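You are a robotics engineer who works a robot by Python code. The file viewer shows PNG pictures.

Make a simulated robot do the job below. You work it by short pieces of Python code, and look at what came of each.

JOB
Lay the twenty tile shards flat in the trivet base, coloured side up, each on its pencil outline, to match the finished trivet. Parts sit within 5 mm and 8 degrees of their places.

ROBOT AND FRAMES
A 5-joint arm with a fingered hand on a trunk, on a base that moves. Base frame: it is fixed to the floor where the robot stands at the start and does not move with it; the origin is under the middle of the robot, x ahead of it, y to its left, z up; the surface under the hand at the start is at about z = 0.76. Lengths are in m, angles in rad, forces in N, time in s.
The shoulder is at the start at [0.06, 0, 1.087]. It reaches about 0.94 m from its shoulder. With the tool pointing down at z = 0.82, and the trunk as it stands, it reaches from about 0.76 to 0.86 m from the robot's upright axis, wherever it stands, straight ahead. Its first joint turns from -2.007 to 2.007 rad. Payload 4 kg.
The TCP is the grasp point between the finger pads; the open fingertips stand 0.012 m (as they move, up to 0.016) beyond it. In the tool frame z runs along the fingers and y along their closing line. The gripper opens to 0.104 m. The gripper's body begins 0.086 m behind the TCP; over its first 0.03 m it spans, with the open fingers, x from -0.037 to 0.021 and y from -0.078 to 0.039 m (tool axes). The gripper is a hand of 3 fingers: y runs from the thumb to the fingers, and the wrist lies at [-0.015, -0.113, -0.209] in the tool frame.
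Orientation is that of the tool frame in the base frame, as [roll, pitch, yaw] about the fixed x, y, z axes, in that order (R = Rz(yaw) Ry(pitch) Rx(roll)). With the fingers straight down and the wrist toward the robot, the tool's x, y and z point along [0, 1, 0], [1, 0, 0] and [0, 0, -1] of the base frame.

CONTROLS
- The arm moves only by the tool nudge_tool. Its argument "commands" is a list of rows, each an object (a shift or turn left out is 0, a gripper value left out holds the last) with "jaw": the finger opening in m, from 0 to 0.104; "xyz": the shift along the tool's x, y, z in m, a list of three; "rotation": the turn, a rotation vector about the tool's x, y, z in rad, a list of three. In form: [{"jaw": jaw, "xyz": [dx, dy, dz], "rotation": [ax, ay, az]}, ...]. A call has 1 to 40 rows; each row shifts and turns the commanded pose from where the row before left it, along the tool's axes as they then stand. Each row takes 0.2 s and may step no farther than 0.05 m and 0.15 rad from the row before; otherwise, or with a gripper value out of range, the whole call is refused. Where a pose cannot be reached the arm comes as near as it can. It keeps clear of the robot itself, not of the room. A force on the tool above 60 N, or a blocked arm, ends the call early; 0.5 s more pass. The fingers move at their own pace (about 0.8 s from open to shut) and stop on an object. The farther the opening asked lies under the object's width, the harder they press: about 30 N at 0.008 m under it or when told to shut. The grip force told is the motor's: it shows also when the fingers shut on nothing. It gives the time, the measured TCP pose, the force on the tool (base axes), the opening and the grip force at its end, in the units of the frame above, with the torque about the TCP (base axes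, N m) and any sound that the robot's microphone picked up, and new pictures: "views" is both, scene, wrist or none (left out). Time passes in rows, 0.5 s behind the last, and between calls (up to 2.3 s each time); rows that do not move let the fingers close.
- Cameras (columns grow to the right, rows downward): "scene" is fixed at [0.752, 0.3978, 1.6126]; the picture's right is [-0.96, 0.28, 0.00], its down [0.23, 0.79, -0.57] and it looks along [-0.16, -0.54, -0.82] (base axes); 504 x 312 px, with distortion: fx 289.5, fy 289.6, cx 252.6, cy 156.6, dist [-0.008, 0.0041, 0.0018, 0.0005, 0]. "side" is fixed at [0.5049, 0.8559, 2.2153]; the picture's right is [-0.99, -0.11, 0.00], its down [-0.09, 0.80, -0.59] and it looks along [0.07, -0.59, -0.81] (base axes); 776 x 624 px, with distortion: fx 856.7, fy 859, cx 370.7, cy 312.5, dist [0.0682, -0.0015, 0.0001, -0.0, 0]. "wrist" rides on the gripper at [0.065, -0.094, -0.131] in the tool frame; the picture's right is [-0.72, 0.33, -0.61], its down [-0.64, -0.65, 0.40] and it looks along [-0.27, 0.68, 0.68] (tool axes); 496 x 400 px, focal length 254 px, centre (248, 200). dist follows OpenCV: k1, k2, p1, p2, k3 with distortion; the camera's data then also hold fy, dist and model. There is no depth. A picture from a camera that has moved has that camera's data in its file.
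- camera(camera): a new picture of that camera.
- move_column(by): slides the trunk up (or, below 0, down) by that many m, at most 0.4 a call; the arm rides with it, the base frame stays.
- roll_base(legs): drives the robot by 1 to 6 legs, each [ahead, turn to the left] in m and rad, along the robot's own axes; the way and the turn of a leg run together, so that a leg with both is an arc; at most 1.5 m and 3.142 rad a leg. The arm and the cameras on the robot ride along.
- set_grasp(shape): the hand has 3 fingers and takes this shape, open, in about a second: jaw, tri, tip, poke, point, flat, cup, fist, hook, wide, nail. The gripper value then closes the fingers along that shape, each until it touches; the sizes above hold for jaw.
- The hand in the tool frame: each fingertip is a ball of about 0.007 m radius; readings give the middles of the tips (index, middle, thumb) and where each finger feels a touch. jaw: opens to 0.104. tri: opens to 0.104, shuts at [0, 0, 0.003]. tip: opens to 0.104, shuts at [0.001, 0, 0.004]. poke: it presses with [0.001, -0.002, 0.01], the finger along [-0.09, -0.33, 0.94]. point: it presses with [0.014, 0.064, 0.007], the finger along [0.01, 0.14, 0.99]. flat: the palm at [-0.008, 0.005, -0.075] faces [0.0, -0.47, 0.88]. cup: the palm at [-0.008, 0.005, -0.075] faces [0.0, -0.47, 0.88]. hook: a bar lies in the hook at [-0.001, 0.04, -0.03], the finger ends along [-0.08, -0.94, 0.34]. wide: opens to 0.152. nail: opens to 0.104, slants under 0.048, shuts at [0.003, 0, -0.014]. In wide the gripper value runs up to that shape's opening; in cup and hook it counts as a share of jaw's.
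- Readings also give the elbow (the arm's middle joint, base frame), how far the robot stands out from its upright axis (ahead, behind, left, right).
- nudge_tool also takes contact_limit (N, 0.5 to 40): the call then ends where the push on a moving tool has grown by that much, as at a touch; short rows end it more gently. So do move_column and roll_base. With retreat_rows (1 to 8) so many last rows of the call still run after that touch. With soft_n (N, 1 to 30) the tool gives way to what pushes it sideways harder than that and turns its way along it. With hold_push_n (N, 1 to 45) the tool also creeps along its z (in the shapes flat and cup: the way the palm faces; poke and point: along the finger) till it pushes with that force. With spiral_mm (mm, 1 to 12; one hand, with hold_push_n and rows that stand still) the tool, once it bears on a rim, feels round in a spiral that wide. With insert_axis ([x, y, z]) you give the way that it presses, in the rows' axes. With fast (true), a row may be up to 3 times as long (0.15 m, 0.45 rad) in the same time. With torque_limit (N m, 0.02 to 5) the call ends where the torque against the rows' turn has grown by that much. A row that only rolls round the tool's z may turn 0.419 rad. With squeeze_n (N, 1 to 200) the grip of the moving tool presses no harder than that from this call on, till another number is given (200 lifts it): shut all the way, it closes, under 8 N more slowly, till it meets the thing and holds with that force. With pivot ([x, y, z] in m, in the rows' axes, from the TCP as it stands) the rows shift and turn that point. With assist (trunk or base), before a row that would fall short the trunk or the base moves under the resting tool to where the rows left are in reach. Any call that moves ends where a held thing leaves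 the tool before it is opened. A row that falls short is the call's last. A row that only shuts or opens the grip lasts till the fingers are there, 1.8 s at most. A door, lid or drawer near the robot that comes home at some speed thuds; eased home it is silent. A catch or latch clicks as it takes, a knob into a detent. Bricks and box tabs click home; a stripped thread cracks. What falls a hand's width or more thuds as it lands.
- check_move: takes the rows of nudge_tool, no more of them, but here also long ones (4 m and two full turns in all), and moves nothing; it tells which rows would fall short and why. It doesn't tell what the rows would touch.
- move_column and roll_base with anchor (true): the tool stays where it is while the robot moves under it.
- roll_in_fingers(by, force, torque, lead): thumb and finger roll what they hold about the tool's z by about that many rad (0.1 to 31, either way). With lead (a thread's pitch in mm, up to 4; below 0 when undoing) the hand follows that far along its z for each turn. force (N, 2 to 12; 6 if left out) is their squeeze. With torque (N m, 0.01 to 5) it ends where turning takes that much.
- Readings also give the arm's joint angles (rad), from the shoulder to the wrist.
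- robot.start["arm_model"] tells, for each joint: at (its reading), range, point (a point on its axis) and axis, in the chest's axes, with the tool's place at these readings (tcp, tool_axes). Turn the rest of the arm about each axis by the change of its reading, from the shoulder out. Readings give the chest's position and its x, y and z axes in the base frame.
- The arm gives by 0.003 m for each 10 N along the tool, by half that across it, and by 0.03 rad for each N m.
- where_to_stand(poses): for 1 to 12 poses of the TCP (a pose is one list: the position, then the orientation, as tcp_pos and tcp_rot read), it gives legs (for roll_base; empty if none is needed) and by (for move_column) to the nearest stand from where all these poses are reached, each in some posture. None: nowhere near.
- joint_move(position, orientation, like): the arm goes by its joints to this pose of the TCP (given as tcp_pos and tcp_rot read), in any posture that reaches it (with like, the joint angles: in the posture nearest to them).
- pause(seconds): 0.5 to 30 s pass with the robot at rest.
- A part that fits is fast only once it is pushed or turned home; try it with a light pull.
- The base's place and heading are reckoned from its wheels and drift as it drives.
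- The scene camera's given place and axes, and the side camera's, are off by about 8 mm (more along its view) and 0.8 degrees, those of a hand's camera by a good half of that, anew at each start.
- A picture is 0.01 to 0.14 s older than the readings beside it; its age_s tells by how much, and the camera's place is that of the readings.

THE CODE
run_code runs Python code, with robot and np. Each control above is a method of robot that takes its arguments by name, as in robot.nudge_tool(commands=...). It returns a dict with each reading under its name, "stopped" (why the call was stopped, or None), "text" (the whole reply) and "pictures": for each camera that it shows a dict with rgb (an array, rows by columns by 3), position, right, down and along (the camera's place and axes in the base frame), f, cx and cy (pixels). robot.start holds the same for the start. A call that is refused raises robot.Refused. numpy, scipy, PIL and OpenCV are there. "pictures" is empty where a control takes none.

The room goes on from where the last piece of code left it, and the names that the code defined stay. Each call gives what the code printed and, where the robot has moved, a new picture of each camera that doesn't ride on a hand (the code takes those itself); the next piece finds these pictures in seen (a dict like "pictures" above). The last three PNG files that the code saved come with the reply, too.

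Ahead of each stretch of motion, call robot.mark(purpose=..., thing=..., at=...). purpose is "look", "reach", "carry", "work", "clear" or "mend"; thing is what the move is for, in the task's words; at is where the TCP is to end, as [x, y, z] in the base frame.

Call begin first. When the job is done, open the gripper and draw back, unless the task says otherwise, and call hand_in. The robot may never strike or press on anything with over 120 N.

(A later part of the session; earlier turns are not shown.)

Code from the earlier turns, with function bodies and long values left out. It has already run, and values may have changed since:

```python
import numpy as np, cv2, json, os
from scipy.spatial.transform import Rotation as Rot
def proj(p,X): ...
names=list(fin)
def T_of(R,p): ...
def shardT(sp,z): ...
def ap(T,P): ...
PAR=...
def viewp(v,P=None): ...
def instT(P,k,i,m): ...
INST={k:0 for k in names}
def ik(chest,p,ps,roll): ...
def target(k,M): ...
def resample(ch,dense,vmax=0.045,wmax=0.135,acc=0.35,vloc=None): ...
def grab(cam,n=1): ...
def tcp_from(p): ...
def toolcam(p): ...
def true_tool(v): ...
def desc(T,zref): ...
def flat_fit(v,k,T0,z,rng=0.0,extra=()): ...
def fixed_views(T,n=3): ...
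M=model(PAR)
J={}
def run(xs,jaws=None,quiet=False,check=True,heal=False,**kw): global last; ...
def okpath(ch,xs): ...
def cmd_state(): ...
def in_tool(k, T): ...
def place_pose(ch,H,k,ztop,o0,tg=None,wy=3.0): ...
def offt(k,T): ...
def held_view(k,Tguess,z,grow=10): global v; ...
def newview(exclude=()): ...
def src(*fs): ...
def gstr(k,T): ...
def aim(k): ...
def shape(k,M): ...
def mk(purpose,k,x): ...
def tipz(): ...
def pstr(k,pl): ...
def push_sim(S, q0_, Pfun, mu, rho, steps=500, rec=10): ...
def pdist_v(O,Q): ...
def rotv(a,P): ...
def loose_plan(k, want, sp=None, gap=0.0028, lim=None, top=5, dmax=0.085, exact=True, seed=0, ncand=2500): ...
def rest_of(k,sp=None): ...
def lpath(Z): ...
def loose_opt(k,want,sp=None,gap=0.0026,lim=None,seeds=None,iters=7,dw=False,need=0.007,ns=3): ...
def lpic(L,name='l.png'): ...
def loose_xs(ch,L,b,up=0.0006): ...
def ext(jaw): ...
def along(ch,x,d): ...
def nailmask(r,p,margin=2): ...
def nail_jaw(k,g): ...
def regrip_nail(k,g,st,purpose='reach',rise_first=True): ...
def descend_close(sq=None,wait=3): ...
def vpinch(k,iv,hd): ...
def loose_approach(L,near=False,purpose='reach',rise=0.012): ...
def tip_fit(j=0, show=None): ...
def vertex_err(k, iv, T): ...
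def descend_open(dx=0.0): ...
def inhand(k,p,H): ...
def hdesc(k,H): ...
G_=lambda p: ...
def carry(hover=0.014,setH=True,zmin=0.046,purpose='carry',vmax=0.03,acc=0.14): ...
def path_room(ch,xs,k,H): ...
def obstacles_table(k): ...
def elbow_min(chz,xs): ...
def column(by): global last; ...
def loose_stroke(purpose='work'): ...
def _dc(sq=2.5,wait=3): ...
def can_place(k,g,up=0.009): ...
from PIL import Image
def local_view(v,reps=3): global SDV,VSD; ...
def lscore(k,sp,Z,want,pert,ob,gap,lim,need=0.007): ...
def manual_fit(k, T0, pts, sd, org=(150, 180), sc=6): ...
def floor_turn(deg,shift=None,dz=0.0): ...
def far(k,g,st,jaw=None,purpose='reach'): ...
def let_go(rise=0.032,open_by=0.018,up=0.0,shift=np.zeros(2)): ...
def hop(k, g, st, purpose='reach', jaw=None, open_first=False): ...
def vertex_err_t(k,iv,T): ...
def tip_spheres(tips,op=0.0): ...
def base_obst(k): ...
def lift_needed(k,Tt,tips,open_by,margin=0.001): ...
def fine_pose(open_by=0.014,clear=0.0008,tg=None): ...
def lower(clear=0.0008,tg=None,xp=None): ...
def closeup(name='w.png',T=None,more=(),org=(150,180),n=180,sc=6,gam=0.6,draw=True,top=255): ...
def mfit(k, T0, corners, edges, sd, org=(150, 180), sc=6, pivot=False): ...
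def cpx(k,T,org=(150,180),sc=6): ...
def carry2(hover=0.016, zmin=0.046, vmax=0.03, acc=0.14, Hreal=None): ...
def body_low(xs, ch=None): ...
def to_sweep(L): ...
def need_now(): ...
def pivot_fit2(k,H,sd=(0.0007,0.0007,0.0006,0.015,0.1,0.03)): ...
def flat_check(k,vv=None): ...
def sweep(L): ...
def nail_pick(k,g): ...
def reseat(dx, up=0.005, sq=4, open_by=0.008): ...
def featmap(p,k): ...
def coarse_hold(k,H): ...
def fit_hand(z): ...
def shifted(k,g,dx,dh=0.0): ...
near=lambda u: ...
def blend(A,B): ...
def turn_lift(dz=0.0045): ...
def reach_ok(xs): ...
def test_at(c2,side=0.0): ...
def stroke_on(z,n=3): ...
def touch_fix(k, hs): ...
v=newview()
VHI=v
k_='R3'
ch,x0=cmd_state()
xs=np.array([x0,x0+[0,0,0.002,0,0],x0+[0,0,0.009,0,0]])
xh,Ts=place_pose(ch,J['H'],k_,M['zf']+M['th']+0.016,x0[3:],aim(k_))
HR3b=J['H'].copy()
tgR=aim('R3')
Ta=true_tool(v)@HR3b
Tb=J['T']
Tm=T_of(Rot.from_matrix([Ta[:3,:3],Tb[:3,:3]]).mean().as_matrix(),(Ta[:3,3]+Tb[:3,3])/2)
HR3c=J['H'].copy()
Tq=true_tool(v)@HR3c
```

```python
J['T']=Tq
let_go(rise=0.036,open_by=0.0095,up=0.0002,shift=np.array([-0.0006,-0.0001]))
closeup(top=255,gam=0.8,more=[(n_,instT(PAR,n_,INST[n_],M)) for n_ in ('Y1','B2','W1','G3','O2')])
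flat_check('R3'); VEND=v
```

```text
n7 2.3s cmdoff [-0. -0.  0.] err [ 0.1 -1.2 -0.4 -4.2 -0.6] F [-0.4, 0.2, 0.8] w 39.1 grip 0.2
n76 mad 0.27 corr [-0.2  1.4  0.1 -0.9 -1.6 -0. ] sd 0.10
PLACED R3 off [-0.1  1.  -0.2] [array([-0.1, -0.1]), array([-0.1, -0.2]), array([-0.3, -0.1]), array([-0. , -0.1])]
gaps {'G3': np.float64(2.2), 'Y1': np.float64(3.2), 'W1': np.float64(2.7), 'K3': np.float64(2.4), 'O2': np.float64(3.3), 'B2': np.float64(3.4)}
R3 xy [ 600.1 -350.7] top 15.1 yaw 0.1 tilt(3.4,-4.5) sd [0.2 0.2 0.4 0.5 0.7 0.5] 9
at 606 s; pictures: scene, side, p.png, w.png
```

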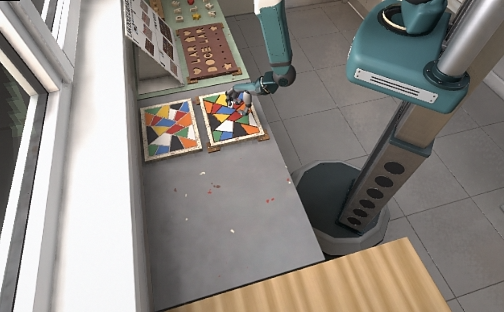

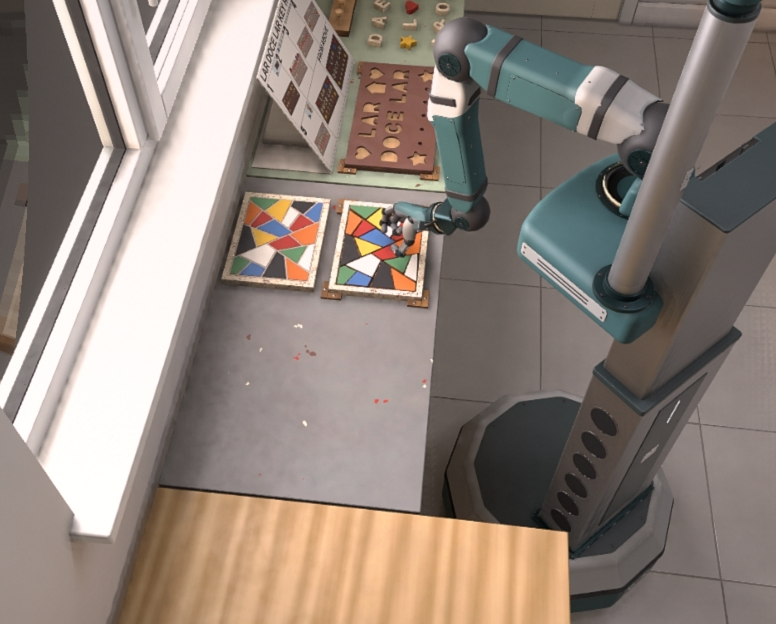

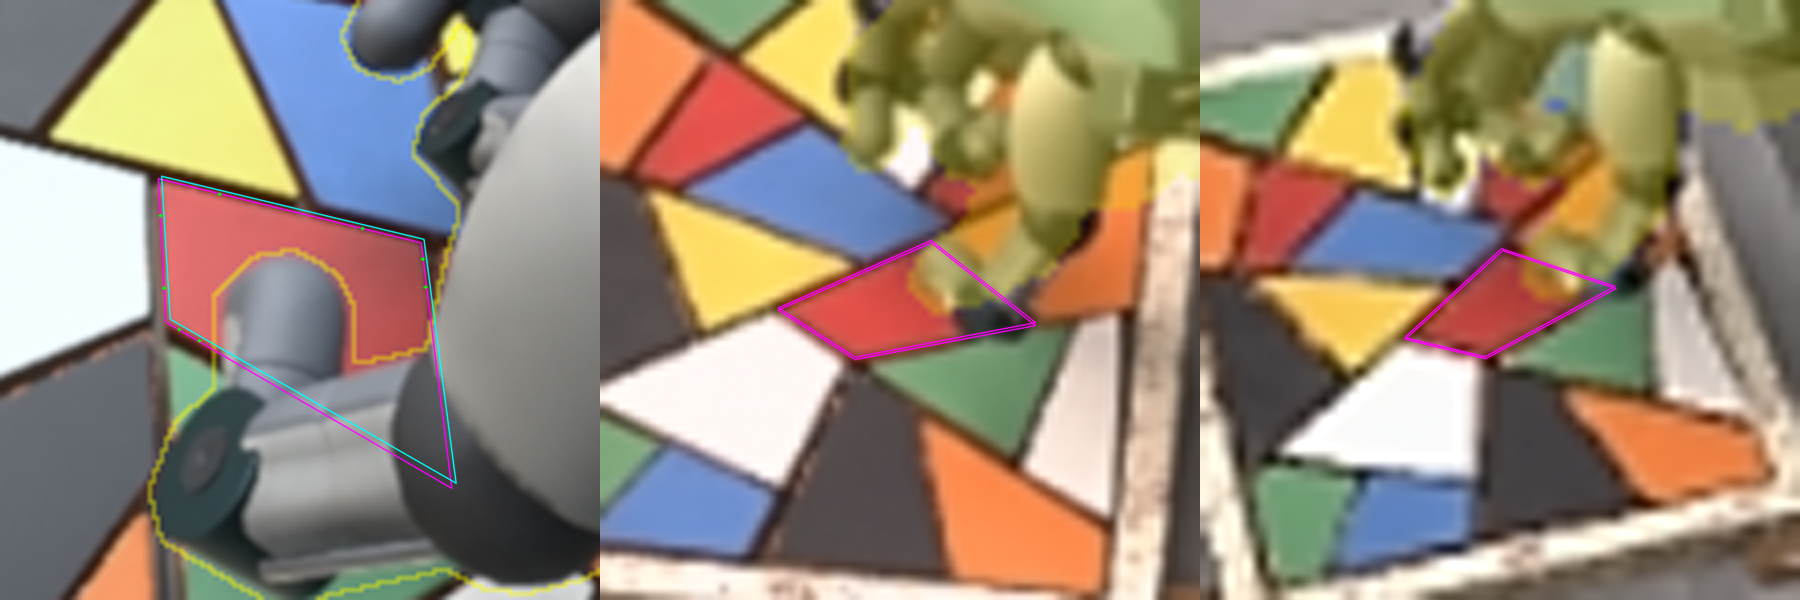

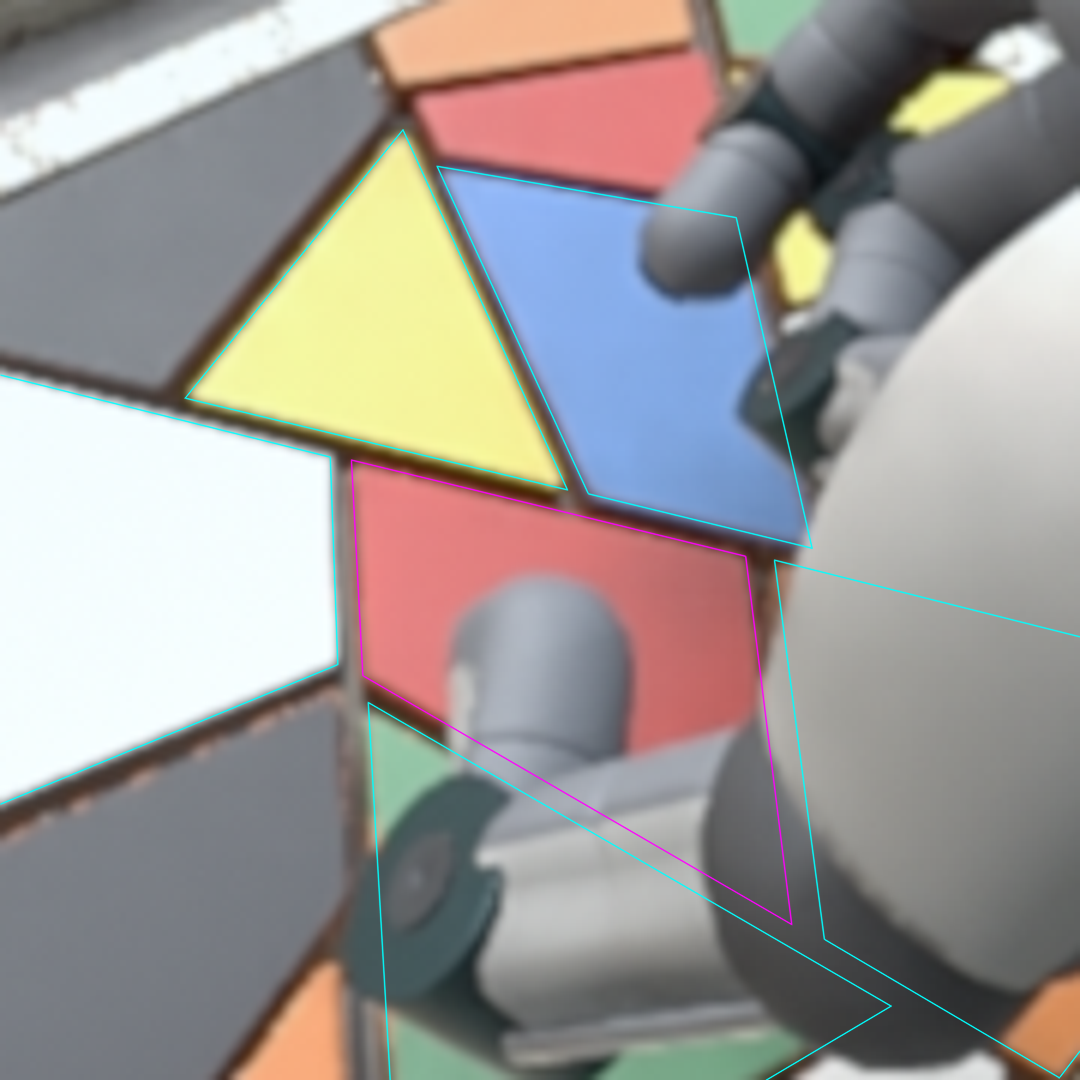

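```python
ch,x0=cmd_state(); print(x0.round(3))
cor=np.array([[x_,y_,M['zf']+0.008] for x_ in (0.533,0.62,0.706) for y_ in (-0.487,-0.37,-0.254)])
pc=toolcam(viewp(v)); best=[]
for x_ in np.arange(0.48,0.63,0.02):
  for y_ in np.arange(-0.52,-0.29,0.02):
    for z_ in (0.92,0.96,1.0):
      for ps,ro in [(2.3,0.8),(2.45,0.45),(2.55,0.0),(2.6,0.45),(2.7,0.0),(2.45,0.8)]:
        x=np.array([x_,y_,z_,ps,ro]); q,T,ok=ik(ch,x[:3],ps,ro)
        if not ok or q[2]>2.35: continue
        U=proj(pc,ap(np.linalg.inv(T),cor)); inside=(U[:,0]>8)&(U[:,1]>8)&(U[:,1]<392)&((U[:,0]<190)|(U[:,1]<140))
        if inside.all(): best.append((np.linalg.norm(x[:3]-x0[:3])+0.05*np.abs(x[3:]-x0[3:]).sum(),x,U))
best.sort(key=lambda t:t[0]); print(len(best))
for b in best[:6]: print(round(b[0],3),b[1].round(2),b[2][[0,2,6,8]].round(0).tolist())
```

```text
[ 0.608 -0.352  0.812  2.286  0.815]
0
at 606 s; pictures: scene, side
```

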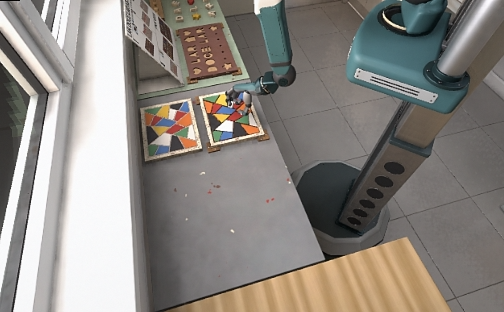

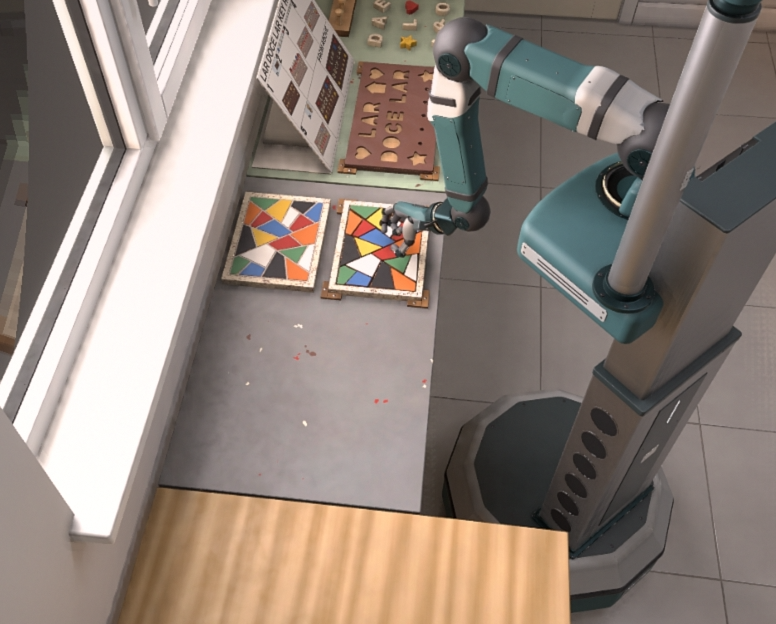

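```python
gx=np.array([[x_,y_,M['zf']+0.008] for x_ in np.linspace(0.537,0.70,8) for y_ in np.linspace(-0.483,-0.258,10)])
hm=VHI['mask']|v['mask']; print(hm.shape,hm.dtype,hm.mean()); best=[]
for x_ in np.arange(0.50,0.63,0.02):
  for y_ in np.arange(-0.50,-0.29,0.02):
    for z_ in (0.93,0.97):
      for ps,ro in [(2.3,0.8),(2.45,0.45),(2.55,0.0),(2.6,0.45),(2.7,0.0),(2.45,0.8),(2.6,0.8),(2.75,0.45)]:
        x=np.array([x_,y_,z_,ps,ro]); q,T,ok=ik(ch,x[:3],ps,ro)
        if not ok or q[2]>2.35: continue
        U=np.round(proj(pc,ap(np.linalg.inv(T),gx))).astype(int); ins=(U[:,0]>3)&(U[:,0]<492)&(U[:,1]>3)&(U[:,1]<396); vis=ins.copy(); vis[ins]=~hm[U[ins,1],U[ins,0]]
        best.append((np.linalg.norm(x[:3]-x0[:3])+0.05*np.abs(x[3:]-x0[3:]).sum()-0.6*vis.mean(),x,vis.mean()))
best.sort(key=lambda t:t[0])
for b in best[:8]: print(round(b[0],3),b[1].round(2),round(b[2],2))
```

```text
(400, 496) bool 0.26092237903225807
-0.422 [ 0.54 -0.38  0.93  2.6   0.8 ] 0.96
-0.42 [ 0.54 -0.38  0.93  2.6   0.45] 0.99
-0.415 [ 0.56 -0.4   0.93  2.75  0.45] 0.99
-0.41 [ 0.54 -0.4   0.93  2.6   0.8 ] 0.95
-0.407 [ 0.54 -0.4   0.93  2.75  0.45] 0.99
-0.406 [ 0.56 -0.38  0.93  2.6   0.45] 0.95
-0.405 [ 0.54 -0.38  0.93  2.75  0.45] 0.98
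-0.4 [ 0.54 -0.4   0.93  2.6   0.45] 0.96
at 606 s; pictures: none, as the robot has not moved
```

```python
x1=np.array([0.54,-0.38,0.93,2.6,0.45]); t=np.linspace(0,1,80)[:,None]; ctrl=np.array([x0[:3],x0[:3]+[0,0,0.06],x1[:3]]); B_=(1-t)**2*ctrl[0]+2*t*(1-t)*ctrl[1]+t*t*ctrl[2]; w_=np.clip((t-0.1)/0.9,0,1); w_=w_*w_*(3-2*w_)
xs=resample(ch,np.hstack([B_,x0[3:]*(1-w_)+x1[3:]*w_]),vmax=0.035,acc=0.3); assert okpath(ch,xs); print((xs[:,:3]*1e3).round(0).tolist())
jw=[None]*len(xs); jw[3]=0.075; mk('clear','R3',x1); run(xs,jw,heal=True,squeeze_n=200)
v=newview(); print(v['q']); VFIN=v
p=viewp(v); Image.fromarray(np.clip(p['rgb'],0,255).astype(np.uint8)).resize((1488,1200),Image.BICUBIC).save('z.png')
p=grab('side',8); U=proj(p,np.array([[0.73,-0.37,M['zf']+0.008]]))[0].astype(int)
c_=p['rgb'][U[1]-65:U[1]+65,U[0]-115:U[0]+115]; Image.fromarray(np.clip(c_,0,255).astype(np.uint8)).resize((1610,910),Image.BICUBIC).save('z2.png')
```

```text
[[608.0, -352.0, 812.0], [607.0, -352.0, 823.0], [603.0, -354.0, 844.0], [594.0, -358.0, 867.0], [581.0, -363.0, 887.0], [563.0, -370.0, 908.0], [548.0, -377.0, 923.0], [540.0, -380.0, 930.0]]
  n7 1.8s cmdoff [-0. -0.  0.] err [1.2 0.7 0.1 1.7 4.9] F [0.6, 0.9, -0.1] w 75.5 grip 0.1
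n113 mad 0.34 corr [ 1.4  1.2  2.   1.9 -6.1  0.5] sd 0.24
at 608 s; pictures: scene, side, z.png, z2.png
```

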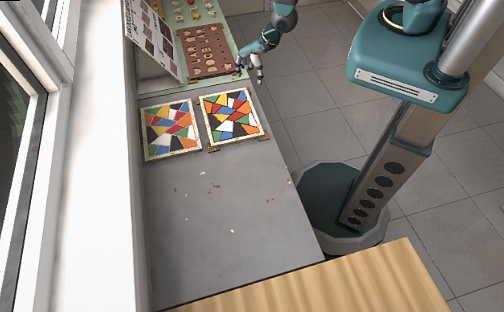

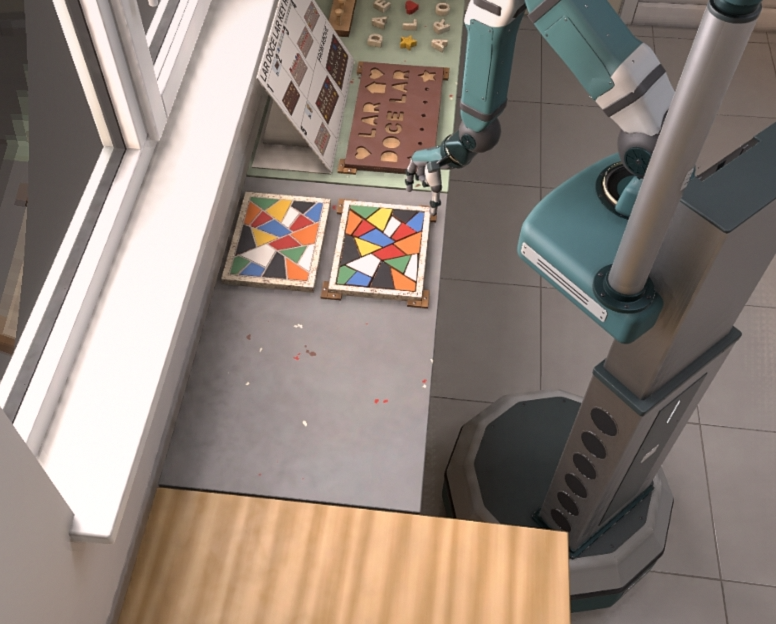

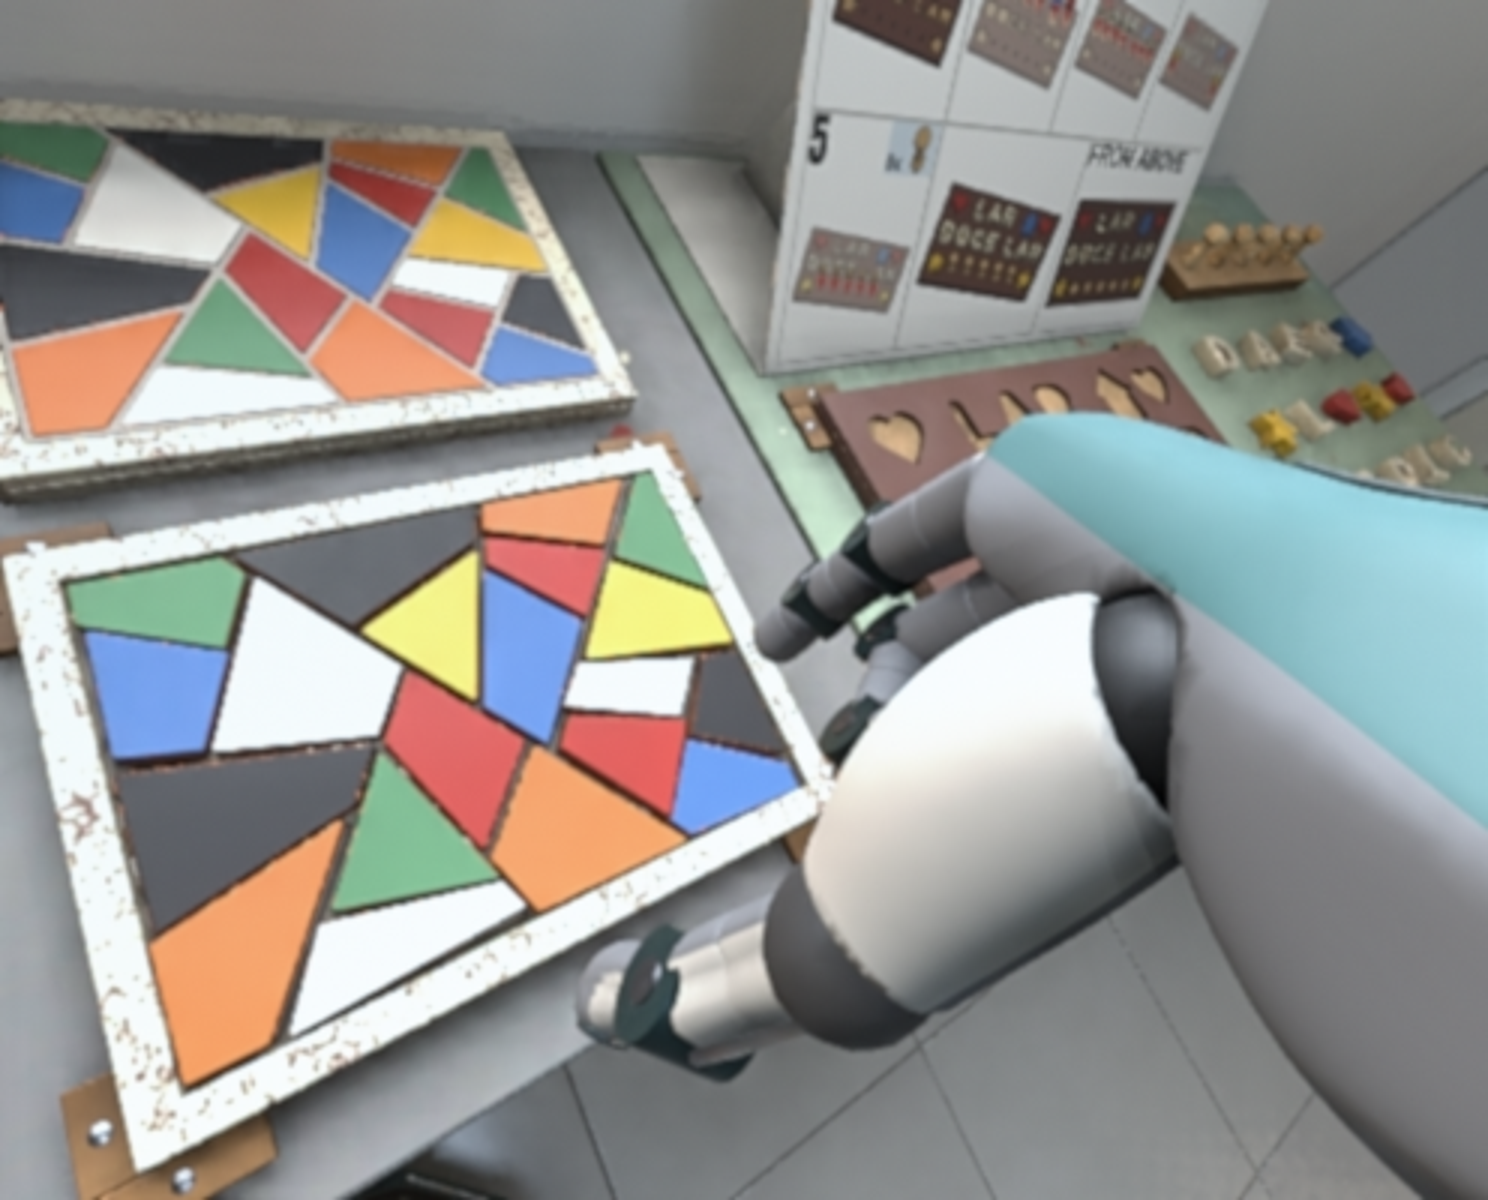

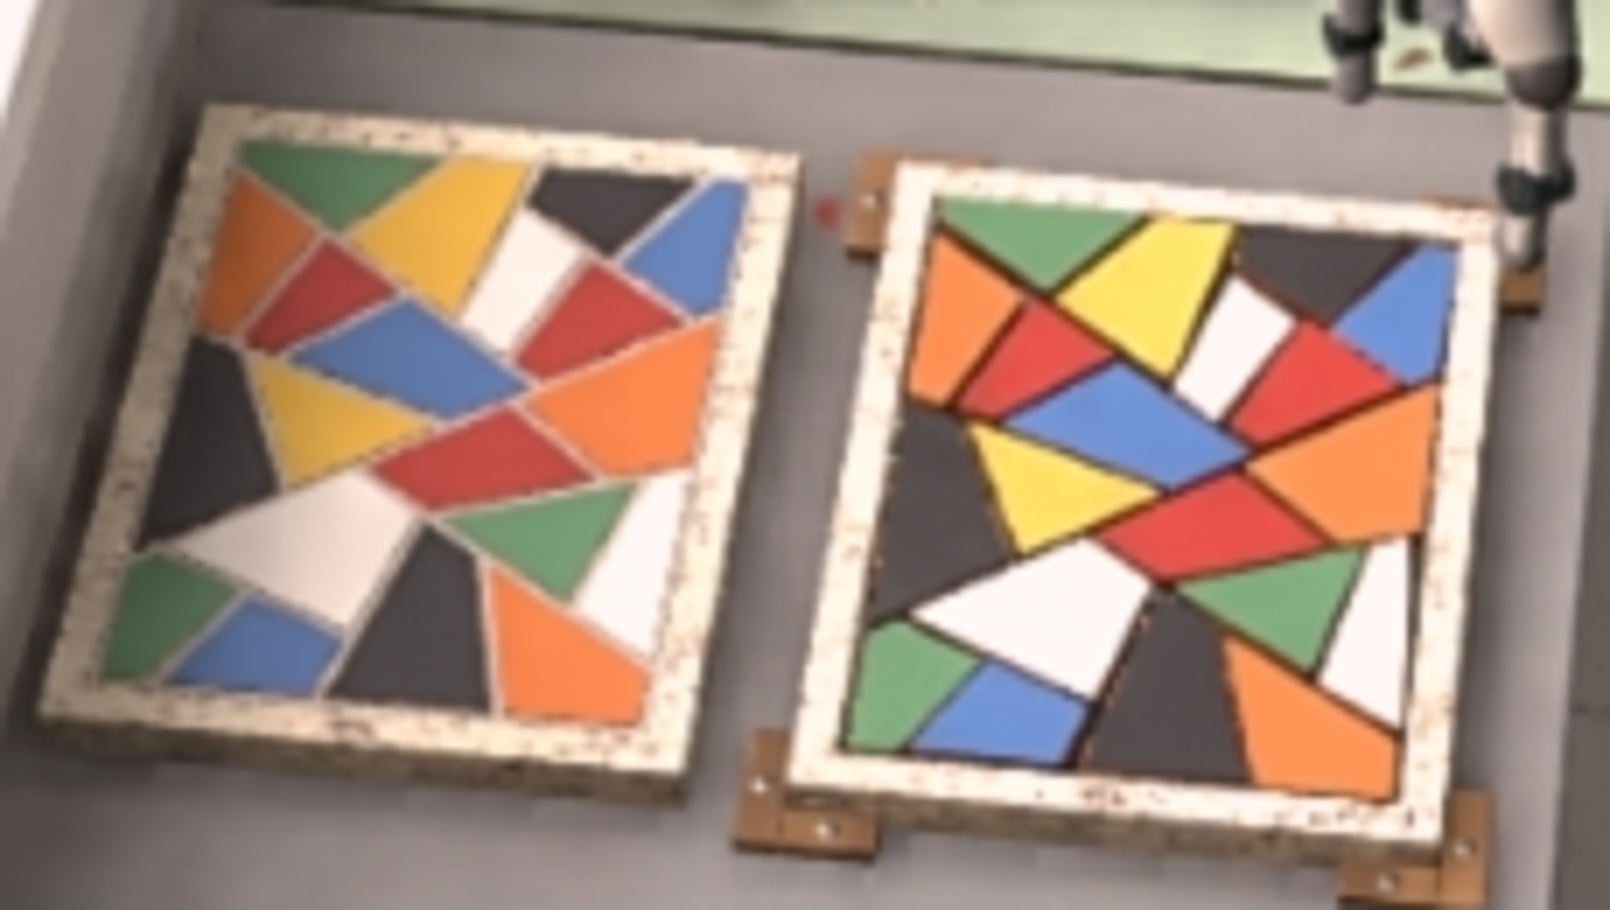

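```python
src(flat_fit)
pw=viewp(VFIN); ps_=grab('side',12)
def over(p,org,size,sc,name):
    c_=np.array(Image.fromarray(np.clip(p['rgb'][org[1]:org[1]+size[1],org[0]:org[0]+size[0]],0,255).astype(np.uint8)).resize((size[0]*sc,size[1]*sc),Image.BICUBIC))
    for k_ in names:
        U=(proj(p,ap(instT(PAR,k_,INST[k_],M),shape(k_,M)))-org+0.5)*sc-0.5; cv2.polylines(c_,[np.round(U*16).astype(np.int32)],True,(0,255,255),1,cv2.LINE_AA,4)
    Image.fromarray(c_).save(name)
over(pw,np.array([0,140]),(285,255),5,'z.png')
fv=fixed_views(true_tool(VFIN)); p=fv[0][0] if fv[0][0]['rgb'].shape[1]>600 else fv[1][0]
U=proj(p,np.array([[0.62,-0.37,M['zf']+0.008]]))[0].astype(int); over(p,U-[56,52],(112,104),12,'z2.png')
for k_ in names: print(k_,offt(k_,instT(PAR,k_,INST[k_],M)),end=' | ')
```

```text
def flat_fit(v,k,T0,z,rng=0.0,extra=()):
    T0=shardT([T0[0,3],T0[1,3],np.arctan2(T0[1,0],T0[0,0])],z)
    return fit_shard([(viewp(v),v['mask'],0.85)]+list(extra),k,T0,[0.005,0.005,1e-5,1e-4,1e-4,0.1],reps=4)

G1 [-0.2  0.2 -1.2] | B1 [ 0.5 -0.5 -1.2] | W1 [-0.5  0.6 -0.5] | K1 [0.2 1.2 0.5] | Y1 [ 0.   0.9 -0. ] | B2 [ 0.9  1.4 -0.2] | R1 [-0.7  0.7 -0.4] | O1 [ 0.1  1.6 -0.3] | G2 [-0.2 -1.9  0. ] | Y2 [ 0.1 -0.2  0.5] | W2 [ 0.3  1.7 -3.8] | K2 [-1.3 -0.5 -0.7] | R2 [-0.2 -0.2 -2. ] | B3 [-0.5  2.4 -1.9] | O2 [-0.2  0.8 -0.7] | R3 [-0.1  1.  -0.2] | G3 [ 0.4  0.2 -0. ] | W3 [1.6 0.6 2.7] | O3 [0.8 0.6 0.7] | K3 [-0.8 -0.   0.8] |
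at 608 s; pictures: z.png, z2.png
```

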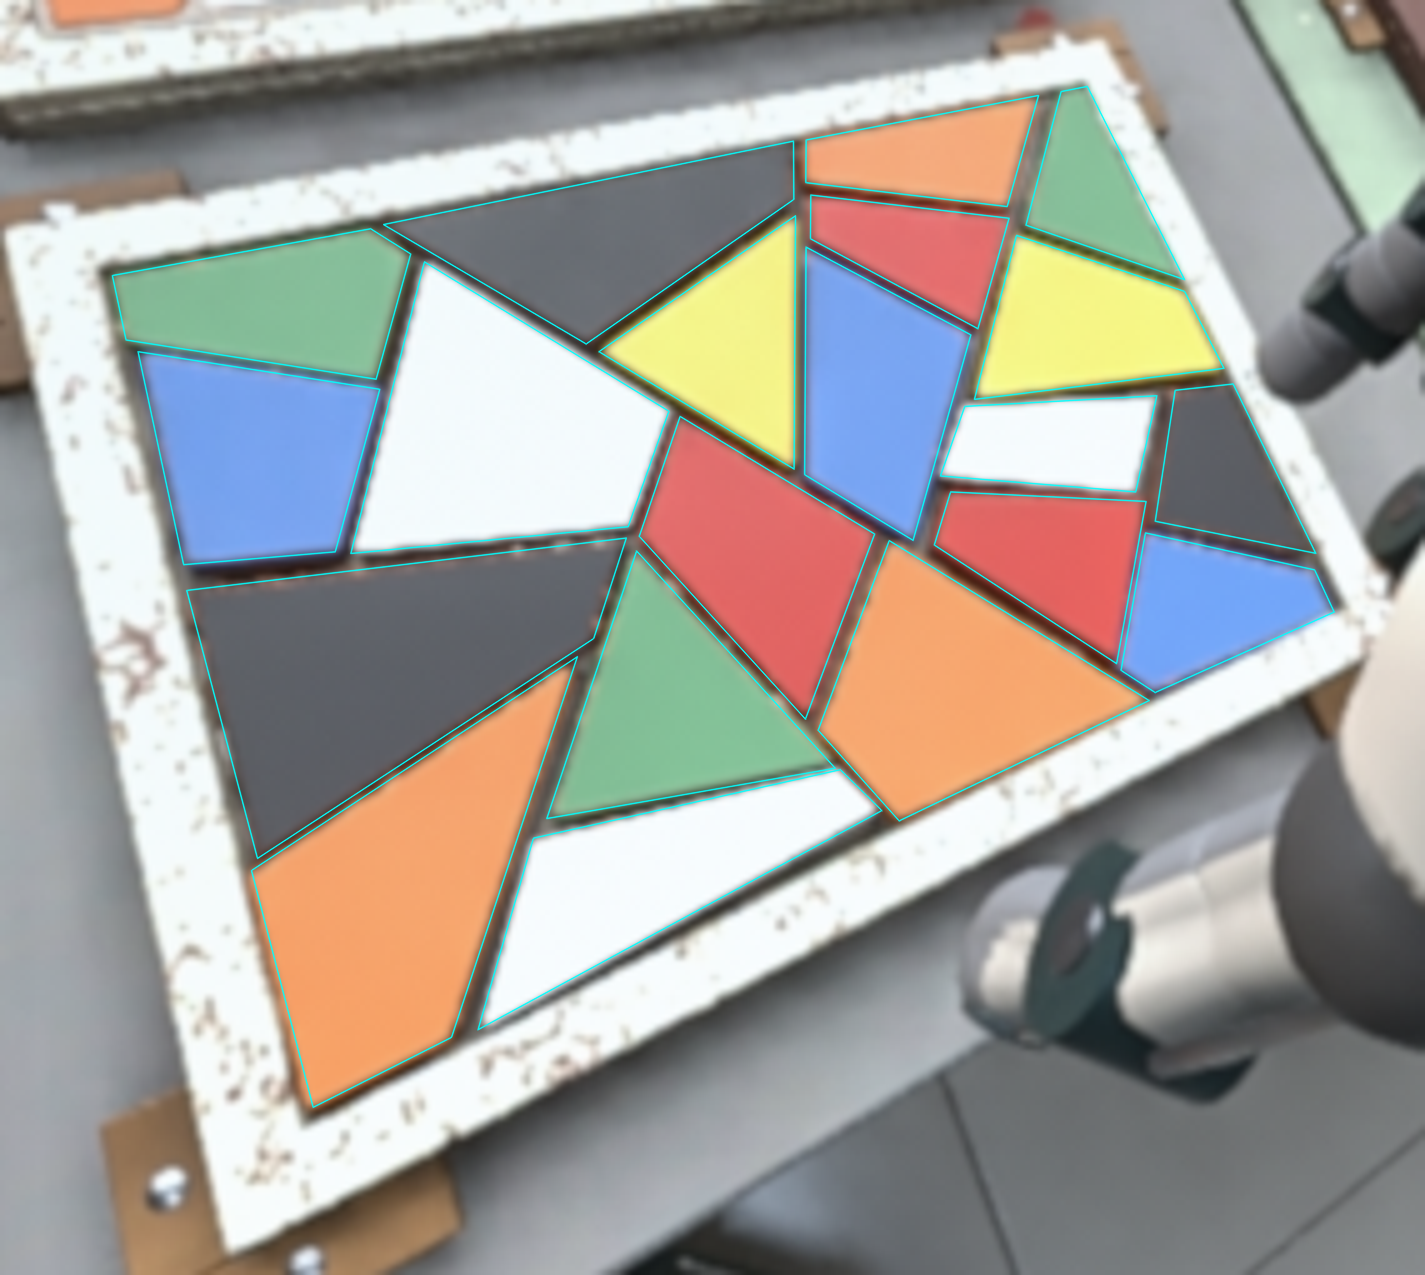

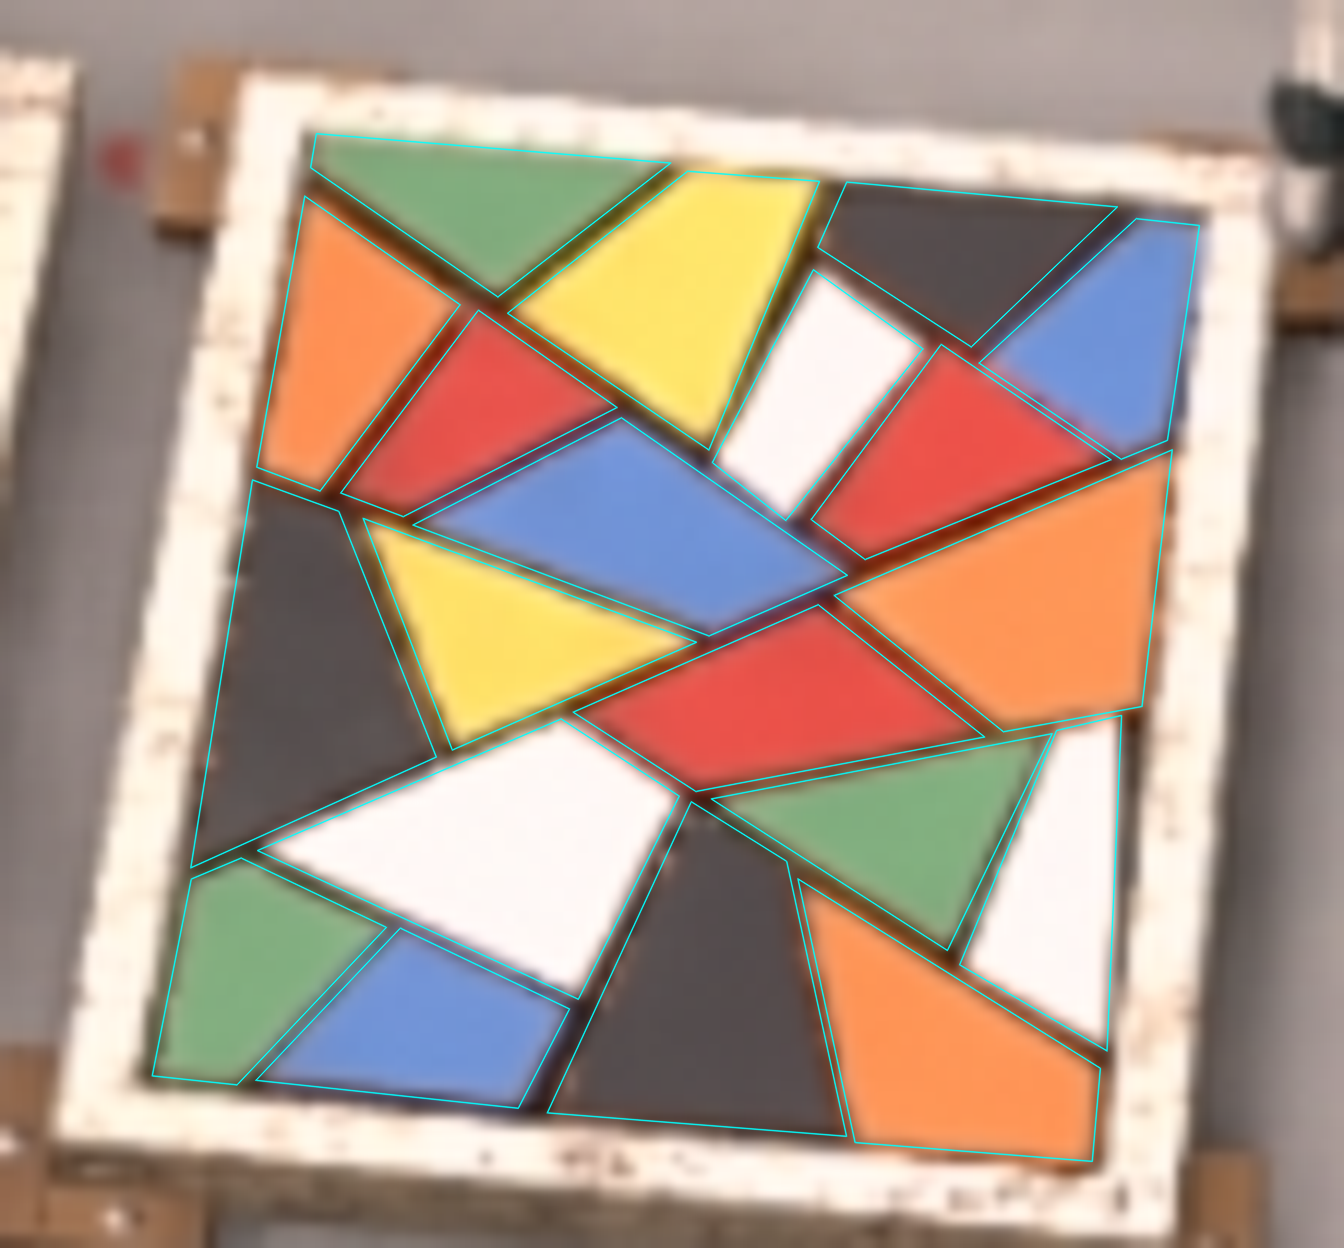

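Request:
hand_in()

```text
Handed in.
```

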